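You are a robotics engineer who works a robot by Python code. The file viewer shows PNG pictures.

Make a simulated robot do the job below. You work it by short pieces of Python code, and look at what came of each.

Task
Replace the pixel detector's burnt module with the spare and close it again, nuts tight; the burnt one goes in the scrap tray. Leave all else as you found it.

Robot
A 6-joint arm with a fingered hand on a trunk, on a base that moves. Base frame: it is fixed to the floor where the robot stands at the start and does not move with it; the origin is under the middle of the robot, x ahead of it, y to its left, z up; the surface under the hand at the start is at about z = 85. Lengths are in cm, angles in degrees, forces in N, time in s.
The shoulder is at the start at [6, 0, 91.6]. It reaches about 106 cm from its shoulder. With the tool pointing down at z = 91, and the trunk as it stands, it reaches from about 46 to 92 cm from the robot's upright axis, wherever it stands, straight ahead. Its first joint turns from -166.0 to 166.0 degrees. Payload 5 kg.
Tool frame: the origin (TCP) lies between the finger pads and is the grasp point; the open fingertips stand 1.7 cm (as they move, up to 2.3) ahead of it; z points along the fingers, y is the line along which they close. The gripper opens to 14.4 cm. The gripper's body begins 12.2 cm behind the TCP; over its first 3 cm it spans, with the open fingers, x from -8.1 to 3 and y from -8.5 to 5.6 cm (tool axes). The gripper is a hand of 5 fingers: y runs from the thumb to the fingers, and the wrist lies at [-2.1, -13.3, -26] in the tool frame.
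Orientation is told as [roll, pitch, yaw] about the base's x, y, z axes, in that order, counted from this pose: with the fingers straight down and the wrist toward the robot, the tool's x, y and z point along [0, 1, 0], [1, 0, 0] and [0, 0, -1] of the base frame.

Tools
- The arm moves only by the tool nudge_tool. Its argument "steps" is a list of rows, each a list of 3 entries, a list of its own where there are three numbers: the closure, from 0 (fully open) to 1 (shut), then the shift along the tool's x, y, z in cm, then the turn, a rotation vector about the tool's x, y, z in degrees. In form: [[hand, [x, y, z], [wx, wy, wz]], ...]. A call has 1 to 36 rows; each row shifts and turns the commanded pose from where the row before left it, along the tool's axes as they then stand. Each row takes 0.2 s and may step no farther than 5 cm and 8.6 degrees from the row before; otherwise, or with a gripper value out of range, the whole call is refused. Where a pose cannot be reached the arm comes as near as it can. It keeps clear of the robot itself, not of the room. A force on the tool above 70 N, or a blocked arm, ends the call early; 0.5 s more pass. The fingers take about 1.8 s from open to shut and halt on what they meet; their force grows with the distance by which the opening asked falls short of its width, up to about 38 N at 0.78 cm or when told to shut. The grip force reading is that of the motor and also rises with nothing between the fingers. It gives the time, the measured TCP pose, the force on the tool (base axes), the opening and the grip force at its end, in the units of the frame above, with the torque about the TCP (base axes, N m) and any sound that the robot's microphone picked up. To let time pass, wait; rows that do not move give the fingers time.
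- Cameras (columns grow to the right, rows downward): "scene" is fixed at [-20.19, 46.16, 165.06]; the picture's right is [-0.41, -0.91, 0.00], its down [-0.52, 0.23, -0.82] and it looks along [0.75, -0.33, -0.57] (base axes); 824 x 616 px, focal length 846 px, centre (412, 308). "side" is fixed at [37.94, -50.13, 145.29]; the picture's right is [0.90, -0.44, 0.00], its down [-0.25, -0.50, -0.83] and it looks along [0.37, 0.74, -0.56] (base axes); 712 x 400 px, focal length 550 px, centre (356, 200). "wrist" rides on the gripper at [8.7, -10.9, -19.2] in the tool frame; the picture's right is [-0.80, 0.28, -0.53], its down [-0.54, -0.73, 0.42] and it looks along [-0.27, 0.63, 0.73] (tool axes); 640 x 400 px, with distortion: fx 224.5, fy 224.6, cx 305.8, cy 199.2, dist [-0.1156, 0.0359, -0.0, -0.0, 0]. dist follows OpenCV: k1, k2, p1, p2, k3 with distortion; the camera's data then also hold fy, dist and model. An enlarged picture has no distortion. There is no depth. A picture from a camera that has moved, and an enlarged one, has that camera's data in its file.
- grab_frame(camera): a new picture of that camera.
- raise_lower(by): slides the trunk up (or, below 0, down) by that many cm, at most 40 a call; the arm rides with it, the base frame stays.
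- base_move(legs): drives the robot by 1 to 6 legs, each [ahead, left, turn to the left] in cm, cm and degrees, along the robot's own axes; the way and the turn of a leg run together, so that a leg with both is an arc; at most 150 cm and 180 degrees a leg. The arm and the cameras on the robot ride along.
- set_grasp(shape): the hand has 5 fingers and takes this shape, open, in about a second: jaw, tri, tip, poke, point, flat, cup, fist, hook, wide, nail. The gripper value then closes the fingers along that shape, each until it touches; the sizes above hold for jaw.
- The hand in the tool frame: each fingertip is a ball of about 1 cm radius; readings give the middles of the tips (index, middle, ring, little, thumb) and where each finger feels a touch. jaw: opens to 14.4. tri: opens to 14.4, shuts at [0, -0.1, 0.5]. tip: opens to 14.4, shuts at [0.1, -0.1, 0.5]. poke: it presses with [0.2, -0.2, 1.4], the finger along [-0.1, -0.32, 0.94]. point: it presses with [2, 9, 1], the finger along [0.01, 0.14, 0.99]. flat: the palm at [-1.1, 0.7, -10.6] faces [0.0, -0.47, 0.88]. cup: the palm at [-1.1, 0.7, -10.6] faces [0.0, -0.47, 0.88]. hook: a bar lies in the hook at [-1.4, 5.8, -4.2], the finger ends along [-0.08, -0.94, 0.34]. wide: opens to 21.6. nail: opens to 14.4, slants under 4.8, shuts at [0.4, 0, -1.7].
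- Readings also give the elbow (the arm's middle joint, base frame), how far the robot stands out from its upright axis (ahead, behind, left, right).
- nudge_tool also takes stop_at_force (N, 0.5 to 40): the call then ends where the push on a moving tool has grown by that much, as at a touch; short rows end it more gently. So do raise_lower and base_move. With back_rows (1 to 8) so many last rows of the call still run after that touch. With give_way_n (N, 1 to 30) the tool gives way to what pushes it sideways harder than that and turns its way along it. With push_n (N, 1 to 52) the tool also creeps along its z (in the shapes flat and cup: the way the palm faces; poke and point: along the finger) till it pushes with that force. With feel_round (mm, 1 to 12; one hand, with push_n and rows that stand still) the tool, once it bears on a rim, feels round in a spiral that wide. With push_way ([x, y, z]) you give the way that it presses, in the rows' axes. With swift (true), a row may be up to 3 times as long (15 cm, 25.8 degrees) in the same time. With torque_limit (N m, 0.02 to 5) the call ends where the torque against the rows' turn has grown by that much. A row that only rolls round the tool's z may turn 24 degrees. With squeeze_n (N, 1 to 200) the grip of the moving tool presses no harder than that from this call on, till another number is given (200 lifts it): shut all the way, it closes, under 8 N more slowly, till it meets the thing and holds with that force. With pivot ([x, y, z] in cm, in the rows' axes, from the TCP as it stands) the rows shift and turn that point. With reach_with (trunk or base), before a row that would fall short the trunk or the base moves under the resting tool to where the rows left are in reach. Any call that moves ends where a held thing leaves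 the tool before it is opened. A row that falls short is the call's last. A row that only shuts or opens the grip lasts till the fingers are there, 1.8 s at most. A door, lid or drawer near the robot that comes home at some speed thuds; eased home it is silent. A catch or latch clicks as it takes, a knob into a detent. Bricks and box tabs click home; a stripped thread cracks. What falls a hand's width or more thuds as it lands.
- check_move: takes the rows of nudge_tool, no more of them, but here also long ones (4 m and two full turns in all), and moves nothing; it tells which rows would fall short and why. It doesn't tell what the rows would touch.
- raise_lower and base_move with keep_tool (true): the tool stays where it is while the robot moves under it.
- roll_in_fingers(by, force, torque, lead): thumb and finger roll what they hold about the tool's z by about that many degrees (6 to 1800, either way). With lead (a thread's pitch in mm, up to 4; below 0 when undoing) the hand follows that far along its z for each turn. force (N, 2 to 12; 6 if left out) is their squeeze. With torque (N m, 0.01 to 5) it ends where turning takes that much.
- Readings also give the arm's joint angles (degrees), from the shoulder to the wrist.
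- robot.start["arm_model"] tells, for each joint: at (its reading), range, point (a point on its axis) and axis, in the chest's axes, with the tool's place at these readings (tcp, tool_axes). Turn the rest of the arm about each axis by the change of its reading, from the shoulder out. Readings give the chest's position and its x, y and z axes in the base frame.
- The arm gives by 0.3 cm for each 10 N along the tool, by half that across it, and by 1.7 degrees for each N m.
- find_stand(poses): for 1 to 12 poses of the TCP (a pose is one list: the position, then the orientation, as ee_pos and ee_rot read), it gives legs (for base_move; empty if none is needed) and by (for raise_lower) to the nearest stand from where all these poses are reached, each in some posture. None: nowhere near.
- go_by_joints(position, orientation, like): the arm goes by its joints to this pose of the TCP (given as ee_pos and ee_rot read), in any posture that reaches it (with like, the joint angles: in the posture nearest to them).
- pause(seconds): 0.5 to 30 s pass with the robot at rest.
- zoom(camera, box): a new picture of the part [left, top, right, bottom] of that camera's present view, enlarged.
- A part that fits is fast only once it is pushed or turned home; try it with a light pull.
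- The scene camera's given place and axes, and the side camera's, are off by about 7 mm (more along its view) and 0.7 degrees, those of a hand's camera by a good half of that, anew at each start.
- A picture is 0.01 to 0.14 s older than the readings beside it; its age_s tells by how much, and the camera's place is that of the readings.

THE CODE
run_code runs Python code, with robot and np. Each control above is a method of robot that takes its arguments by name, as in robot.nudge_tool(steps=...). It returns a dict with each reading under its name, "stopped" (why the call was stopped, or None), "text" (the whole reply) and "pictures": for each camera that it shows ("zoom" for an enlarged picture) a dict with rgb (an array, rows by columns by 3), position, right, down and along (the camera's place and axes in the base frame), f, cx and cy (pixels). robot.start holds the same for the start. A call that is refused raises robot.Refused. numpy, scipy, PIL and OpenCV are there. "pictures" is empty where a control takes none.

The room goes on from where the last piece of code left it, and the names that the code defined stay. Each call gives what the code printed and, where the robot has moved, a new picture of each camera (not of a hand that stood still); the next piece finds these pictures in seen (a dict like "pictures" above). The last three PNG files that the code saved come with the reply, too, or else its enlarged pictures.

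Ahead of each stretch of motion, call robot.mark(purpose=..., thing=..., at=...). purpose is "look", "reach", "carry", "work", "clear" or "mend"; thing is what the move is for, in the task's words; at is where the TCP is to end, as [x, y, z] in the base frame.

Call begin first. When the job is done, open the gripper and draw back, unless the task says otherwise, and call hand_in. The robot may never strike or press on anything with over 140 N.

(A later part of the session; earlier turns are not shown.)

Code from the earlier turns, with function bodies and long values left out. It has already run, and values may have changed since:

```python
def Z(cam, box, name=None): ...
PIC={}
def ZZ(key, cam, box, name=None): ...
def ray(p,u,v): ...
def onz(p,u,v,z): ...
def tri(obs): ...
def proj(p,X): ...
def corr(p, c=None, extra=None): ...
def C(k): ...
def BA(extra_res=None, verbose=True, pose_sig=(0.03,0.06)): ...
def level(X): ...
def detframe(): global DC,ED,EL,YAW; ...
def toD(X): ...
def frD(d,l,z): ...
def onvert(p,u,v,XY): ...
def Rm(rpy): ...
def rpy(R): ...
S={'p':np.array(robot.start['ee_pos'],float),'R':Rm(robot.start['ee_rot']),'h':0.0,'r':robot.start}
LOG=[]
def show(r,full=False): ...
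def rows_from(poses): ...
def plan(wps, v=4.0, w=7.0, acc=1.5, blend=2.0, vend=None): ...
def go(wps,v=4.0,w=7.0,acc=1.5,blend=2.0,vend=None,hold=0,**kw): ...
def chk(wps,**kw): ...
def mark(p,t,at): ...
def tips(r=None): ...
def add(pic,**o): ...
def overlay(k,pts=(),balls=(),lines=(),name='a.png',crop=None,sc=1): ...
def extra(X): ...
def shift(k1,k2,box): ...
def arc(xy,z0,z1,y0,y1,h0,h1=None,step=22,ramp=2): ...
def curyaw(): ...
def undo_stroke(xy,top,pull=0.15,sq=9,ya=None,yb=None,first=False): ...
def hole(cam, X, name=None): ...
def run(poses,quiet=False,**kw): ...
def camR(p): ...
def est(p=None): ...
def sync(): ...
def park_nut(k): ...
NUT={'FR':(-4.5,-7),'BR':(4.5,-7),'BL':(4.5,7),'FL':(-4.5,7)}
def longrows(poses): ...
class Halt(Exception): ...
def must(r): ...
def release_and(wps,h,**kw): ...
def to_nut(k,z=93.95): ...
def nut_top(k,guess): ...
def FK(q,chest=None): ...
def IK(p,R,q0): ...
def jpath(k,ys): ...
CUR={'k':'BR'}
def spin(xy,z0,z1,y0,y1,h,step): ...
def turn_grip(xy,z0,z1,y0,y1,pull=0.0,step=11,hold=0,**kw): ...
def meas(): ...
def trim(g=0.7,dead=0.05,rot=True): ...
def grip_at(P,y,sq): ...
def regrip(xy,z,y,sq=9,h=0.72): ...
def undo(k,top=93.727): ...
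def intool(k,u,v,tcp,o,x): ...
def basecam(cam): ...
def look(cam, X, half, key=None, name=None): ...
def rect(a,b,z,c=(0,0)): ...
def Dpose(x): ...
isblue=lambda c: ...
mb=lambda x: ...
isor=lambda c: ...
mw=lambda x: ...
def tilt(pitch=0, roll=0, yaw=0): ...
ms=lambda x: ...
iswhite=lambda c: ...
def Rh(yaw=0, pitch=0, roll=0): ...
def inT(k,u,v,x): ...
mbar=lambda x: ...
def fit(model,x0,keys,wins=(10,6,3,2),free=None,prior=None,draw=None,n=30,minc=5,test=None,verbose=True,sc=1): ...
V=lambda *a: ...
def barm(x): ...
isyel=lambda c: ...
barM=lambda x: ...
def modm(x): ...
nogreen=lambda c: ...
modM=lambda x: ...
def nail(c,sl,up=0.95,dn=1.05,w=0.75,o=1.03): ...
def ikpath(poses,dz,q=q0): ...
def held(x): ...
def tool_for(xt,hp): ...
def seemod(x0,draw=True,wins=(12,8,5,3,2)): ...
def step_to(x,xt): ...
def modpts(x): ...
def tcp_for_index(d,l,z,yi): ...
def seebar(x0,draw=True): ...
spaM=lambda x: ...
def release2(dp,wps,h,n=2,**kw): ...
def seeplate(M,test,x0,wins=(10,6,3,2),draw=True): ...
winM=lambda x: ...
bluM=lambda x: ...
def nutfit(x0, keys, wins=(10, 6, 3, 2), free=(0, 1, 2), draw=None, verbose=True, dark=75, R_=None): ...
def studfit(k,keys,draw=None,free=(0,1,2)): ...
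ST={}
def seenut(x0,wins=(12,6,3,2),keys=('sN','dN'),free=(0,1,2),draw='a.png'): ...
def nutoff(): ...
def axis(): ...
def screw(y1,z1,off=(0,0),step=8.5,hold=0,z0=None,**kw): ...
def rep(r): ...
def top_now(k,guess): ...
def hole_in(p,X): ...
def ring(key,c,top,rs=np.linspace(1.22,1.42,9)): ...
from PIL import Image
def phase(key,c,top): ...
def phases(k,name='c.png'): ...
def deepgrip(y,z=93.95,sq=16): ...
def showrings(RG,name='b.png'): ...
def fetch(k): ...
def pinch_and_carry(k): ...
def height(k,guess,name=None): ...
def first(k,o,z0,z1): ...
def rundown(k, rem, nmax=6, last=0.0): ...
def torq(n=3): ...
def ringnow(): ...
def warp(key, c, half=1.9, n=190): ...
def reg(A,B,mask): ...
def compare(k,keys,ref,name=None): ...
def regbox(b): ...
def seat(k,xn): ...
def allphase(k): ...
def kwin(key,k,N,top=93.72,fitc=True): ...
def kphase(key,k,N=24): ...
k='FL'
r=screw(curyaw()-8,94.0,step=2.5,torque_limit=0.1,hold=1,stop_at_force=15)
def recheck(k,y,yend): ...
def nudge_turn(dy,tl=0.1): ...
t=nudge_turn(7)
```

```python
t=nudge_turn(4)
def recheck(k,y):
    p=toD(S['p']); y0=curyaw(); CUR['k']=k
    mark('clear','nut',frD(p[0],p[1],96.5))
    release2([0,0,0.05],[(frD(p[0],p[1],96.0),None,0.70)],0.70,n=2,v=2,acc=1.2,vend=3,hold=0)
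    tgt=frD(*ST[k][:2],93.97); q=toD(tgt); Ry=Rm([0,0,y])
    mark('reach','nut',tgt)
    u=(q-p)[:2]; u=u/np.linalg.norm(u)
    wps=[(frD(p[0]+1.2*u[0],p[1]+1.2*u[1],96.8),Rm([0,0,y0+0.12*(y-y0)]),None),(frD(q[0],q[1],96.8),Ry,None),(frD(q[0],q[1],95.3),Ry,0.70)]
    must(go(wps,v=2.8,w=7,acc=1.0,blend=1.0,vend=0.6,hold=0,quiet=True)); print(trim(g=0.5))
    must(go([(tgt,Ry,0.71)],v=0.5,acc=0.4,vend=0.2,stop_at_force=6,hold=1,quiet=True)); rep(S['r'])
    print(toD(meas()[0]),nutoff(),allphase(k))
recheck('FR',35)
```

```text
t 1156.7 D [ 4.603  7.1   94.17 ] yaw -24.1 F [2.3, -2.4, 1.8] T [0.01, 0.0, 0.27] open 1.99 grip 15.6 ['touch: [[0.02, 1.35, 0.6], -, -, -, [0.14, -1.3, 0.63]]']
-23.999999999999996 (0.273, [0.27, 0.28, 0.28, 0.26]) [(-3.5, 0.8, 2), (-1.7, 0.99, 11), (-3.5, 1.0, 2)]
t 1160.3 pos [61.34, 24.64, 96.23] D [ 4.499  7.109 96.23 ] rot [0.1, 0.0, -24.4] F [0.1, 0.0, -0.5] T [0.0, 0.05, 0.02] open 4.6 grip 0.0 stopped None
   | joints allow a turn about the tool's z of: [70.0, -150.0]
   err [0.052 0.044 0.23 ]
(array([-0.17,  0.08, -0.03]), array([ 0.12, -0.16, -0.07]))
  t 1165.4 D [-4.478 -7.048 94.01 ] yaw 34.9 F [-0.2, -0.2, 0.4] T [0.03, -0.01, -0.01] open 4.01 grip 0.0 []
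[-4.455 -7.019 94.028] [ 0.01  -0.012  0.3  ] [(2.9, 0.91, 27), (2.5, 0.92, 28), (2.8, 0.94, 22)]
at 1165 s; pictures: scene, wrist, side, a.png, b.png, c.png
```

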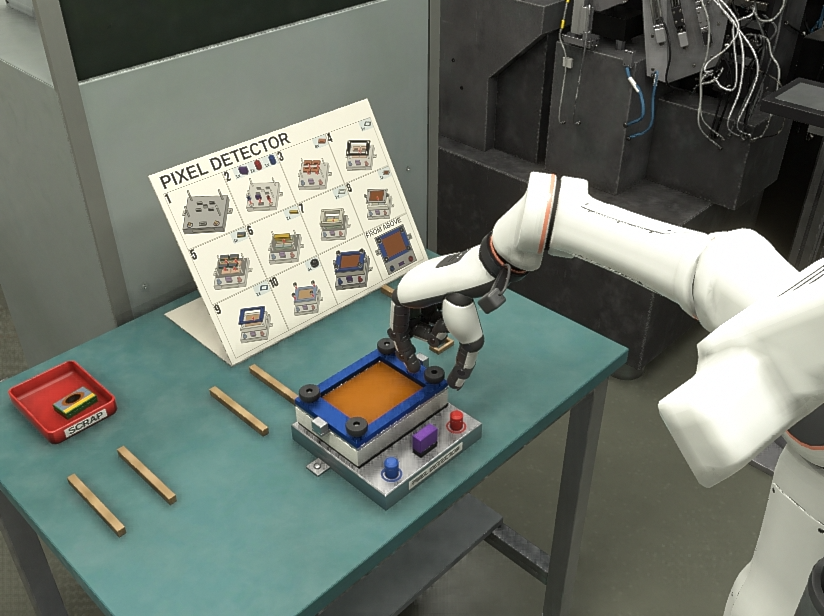

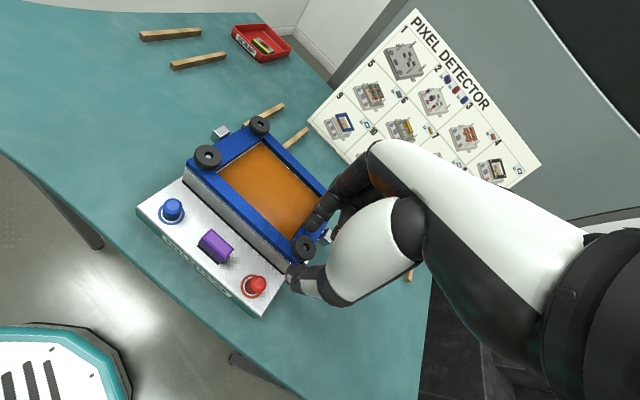

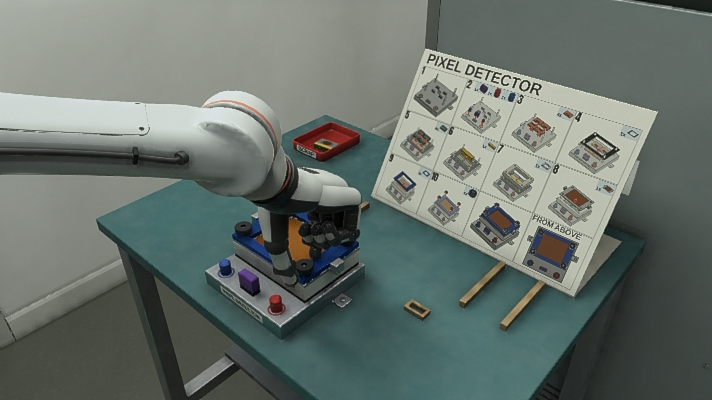

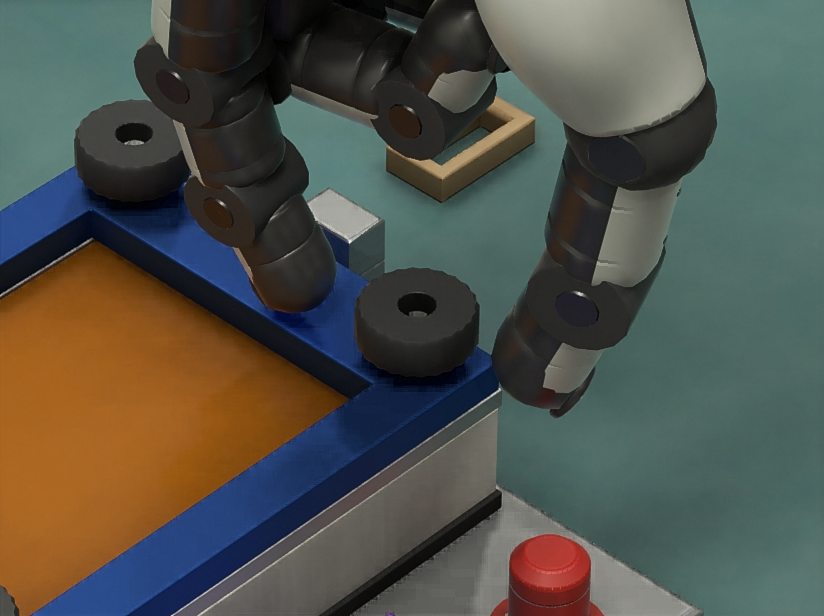

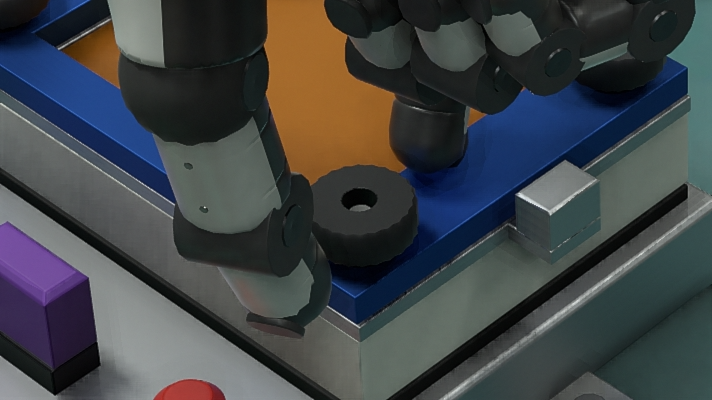

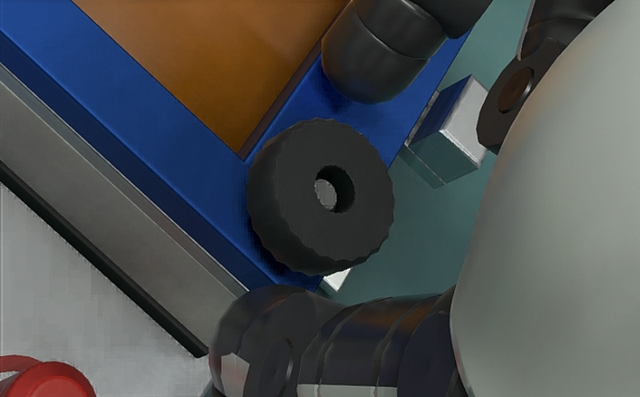

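```python
mark('work','nut',S['p'])
r=must(run([(S['p'],S['R'],1.0)]*5,quiet=True,squeeze_n=16)); rep(r)
if r['grip_force']<13: rep(must(run([(S['p'],S['R'],1.0)]*2,quiet=True)))
print(allphase('FR'))
for i in range(5):
    dy=10 if i==0 or t<0.17 else 6
    t=nudge_turn(dy,tl=0.2)
    if t>0.25: break
```

```text
t 1167.5 D [-4.435 -7.076 94.01 ] yaw 34.9 F [1.1, 0.1, -0.3] T [0.0, -0.01, -0.03] open 1.47 grip 16.6 ['touch: [[0.2, 1.2, 0.61], -, -, -, [-0.02, -1.47, 0.4]]']
[(6.7, 0.96, 12), (6.1, 0.8, 6), (7.1, 0.83, 3)]
  t 1168.8 D [-4.33  -6.784 93.98 ] yaw 25.1 F [1.0, 1.8, 0.6] T [-0.01, 0.02, 0.11] open 1.35 grip 15.8 ['touch: [[0.02, 1.21, 0.56], -, -, -, [-0.25, -1.47, 0.4]]']
24.999999999999993 (0.125, [0.11, 0.13, 0.1, 0.16]) [(4.5, 0.96, 6), (5.1, 1.0, 9), (4.6, 0.97, 6)]
  t 1171.5 D [-4.395 -6.973 94.02 ] yaw 15.0 F [2.6, 0.2, -0.9] T [0.03, -0.01, 0.2] open 1.36 grip 16.3 ['touch: [[0.07, 1.19, 0.6], -, -, -, [-0.09, -1.37, 0.48]]']
14.999999999999993 (0.215, [0.2, 0.23, 0.2, 0.23]) [(-5.8, 0.99, 4), (-4.7, 0.97, 10), (-4.6, 0.96, 8)]
  t 1174.0 D [-4.374 -7.003 94.03 ] yaw 9.2 F [2.3, -2.6, -0.3] T [0.02, 0.03, 0.24] open 1.47 grip 15.7 ['touch: [[0.03, 1.19, 0.62], -, -, -, [0.07, -1.5, 0.46]]']
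8.999999999999993 (0.255, [0.24, 0.23, 0.26, 0.29]) [(5.6, 1.0, 4), (5.5, 0.98, 14), (6.0, 0.99, 8)]
at 1176 s; pictures: scene, wrist, side, a.png, b.png, c.png
```

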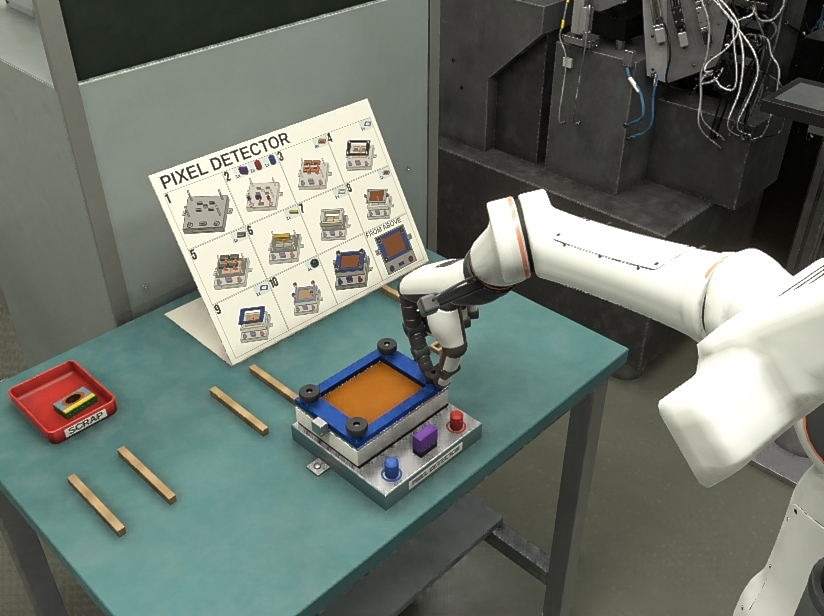

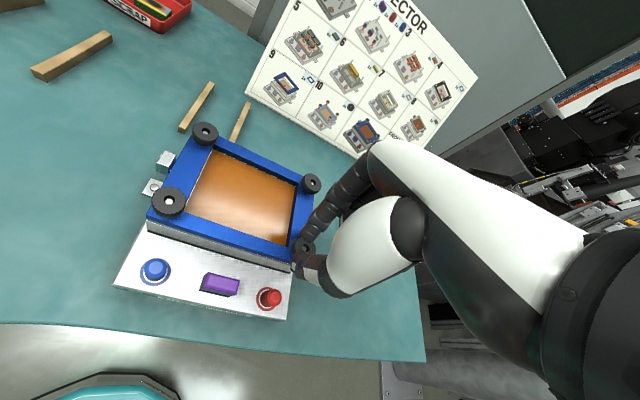

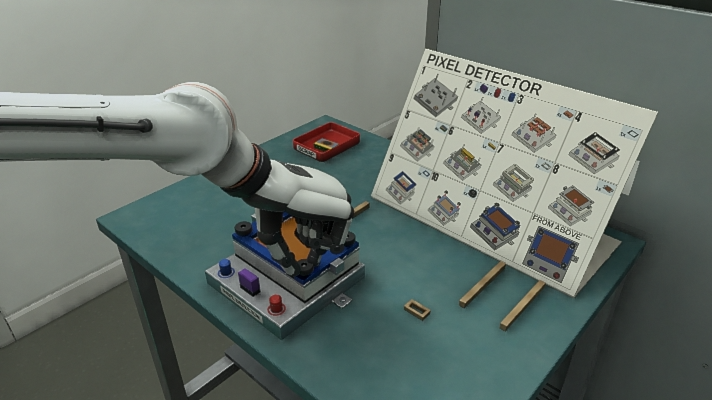

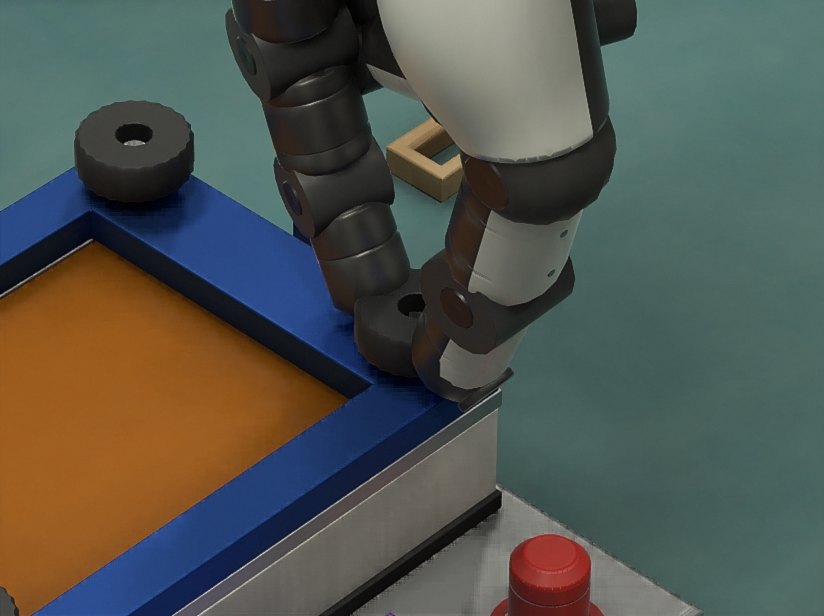

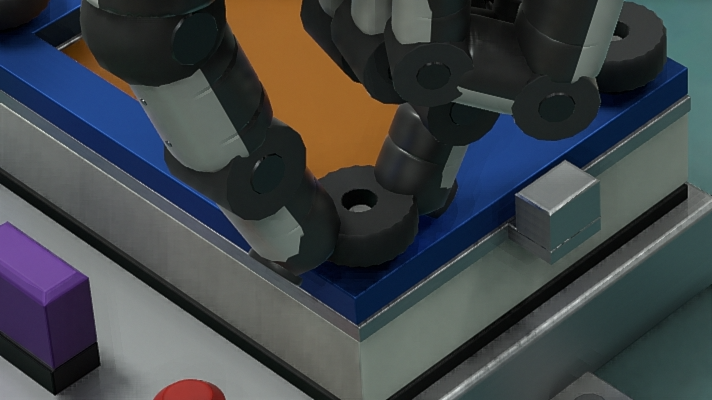

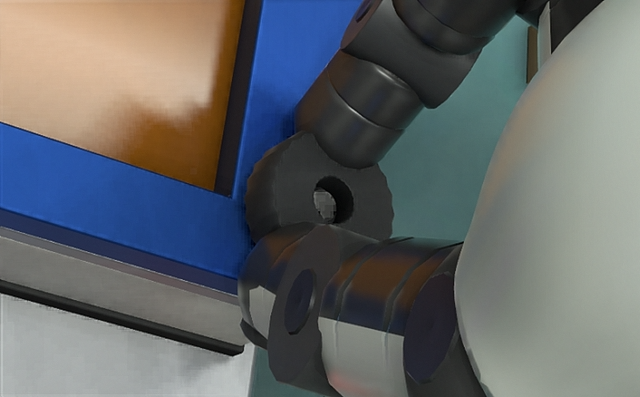

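```python
p=toD(S['p']); home=frD(-15.5,-20.46,103.8)
mark('clear','nut',home)
r=release2([0,0,0.05],[(frD(p[0],p[1],97.5),None,0.66),(frD(p[0]-2.5,p[1]-3,101),None,0.45),(home,Rm([0,0,0]),0.0)],0.70,n=2,v=3,acc=1.2,blend=1.5,hold=2)
look('scene',frD(-1,0,90),13,key='sZ',name='a.png'); look('side',frD(-1,0,90),15,key='dZ',name='b.png')
for kk,ref in dict(FR='s2',BR='s2',BL='s1',FL='s1').items():
    look('scene',frD(*ST[kk][:2],93.5),3,key='sE'+kk); compare(kk,['sE'+kk],ref); print(kphase('sE'+kk,kk),hole_in(PIC['sE'+kk],frD(*NUT[kk],93.74)))
xb=fit(bluM,[0.08,0.08,92.22,0.1,-0.1,0],['sZ','dZ'],wins=(6,3,2),test=isblue)
st=robot.start['pictures']['scene']['rgb']; now=robot.grab_frame(camera='scene')['pictures']['scene']['rgb']
Image.fromarray(np.concatenate([st[80:616,0:660],now[80:616,0:660]],1)).save('c.png')
print([(i,l) for i,r in enumerate(LOG) for l in r['text'].split('\n') if 'heard' in l])
```

```text
t 1179.8 pos [52.8, -8.08, 103.88] D [-15.511 -20.152 103.88 ] rot [0.1, 0.3, 0.0] F [-0.6, 0.0, -0.7] T [0.03, 0.01, -0.04] open 13.55 grip 0.0 stopped None
   | mean force: [-0.44, -0.15, 0.13]
   | joints allow a turn about the tool's z of: [130.0, -100.0]
   err [-0.124  0.282  0.08 ]
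FR sEFR dz bore -0.0042 rim -0.0002  dx -0.0069
(6.1, 0.88, 34) (93.737, 50.1, np.float64(-1.0))
BR sEBR dz bore 0.0012 rim -0.0000  dx -0.0029
(4.5, 0.92, 41) (93.743, 47.0, np.float64(-0.5))
BL sEBL dz bore -0.0028 rim -0.0044  dx 0.0013
(-0.7, 0.91, 36) (93.747, 48.6, np.float64(0.5))
FL sEFL dz bore -0.0003 rim -0.0002  dx 0.0028
(-4.8, 0.89, 45) (93.748, 50.6, np.float64(0.0))
fit [ 0.078  0.077 92.22   0.121 -0.105  0.047] n [209, 43] inl 0.98 med 0.22
[(120, 'heard: pop'), (154, 'heard: snap')]
at 1188 s; pictures: scene, wrist, side, a.png, b.png, c.png
```

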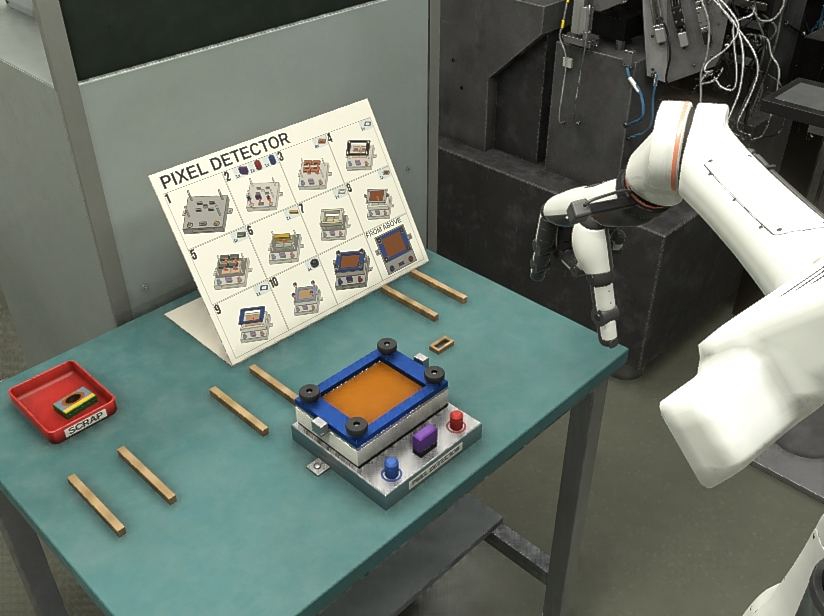

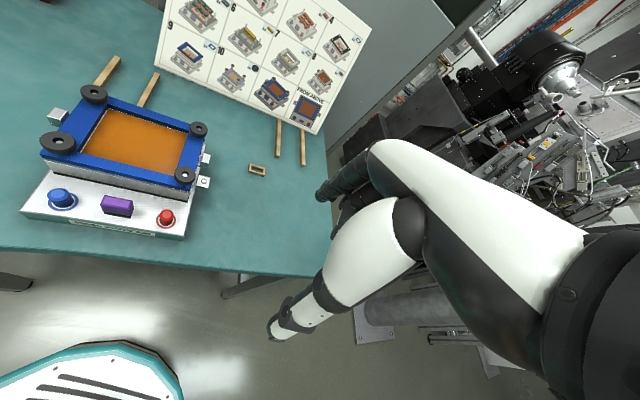

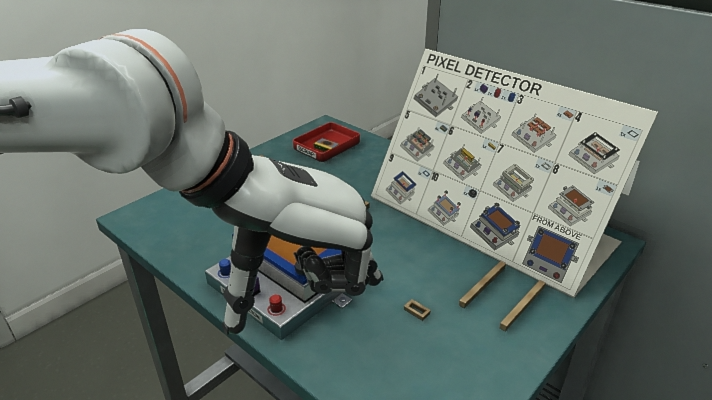

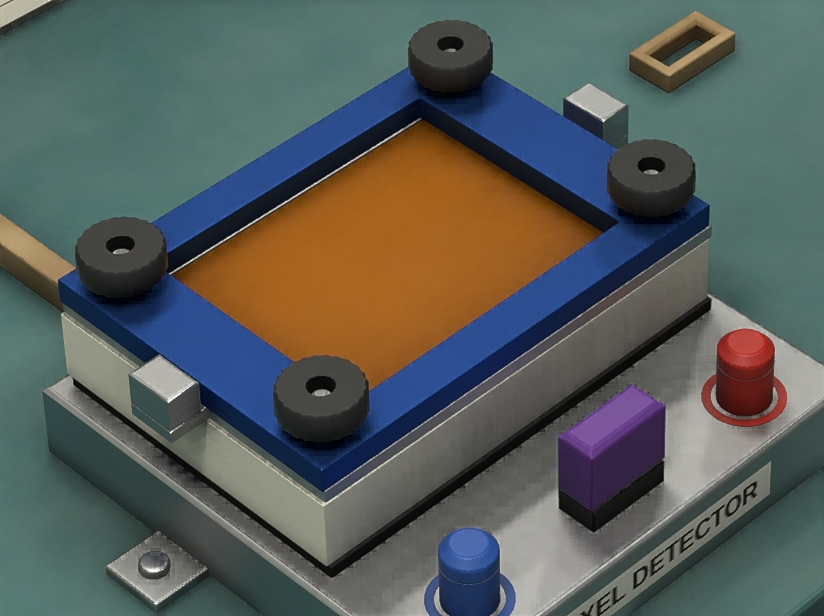

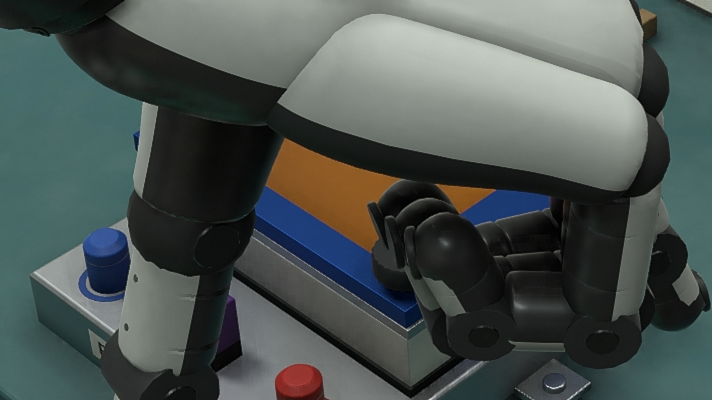

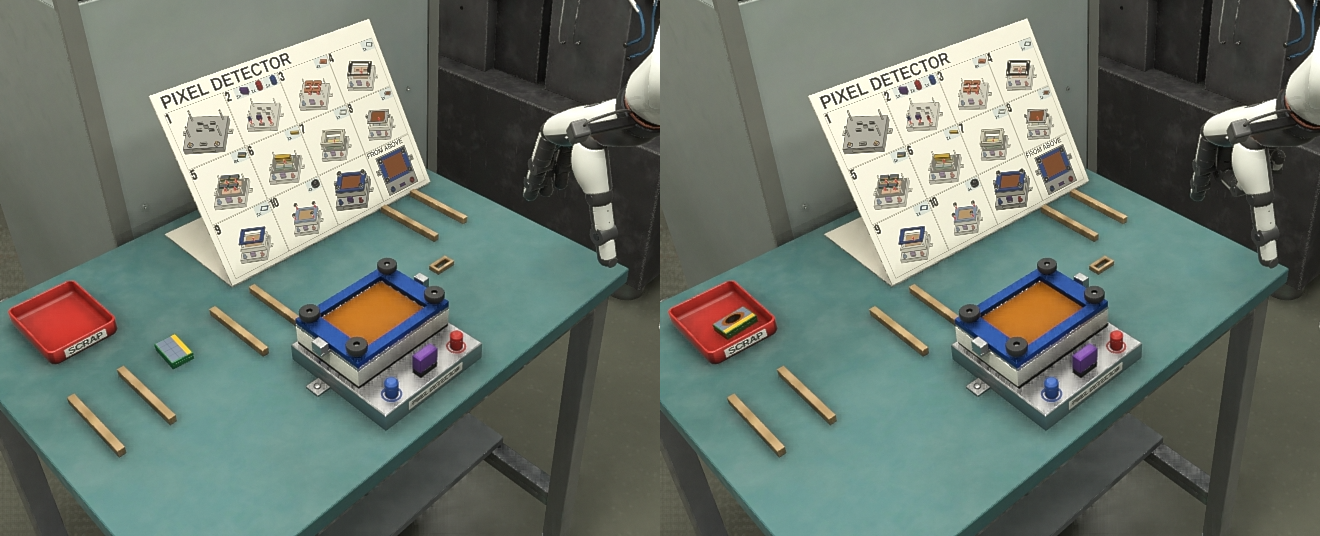

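Request:
hand_in()

```text
Handed in.
```

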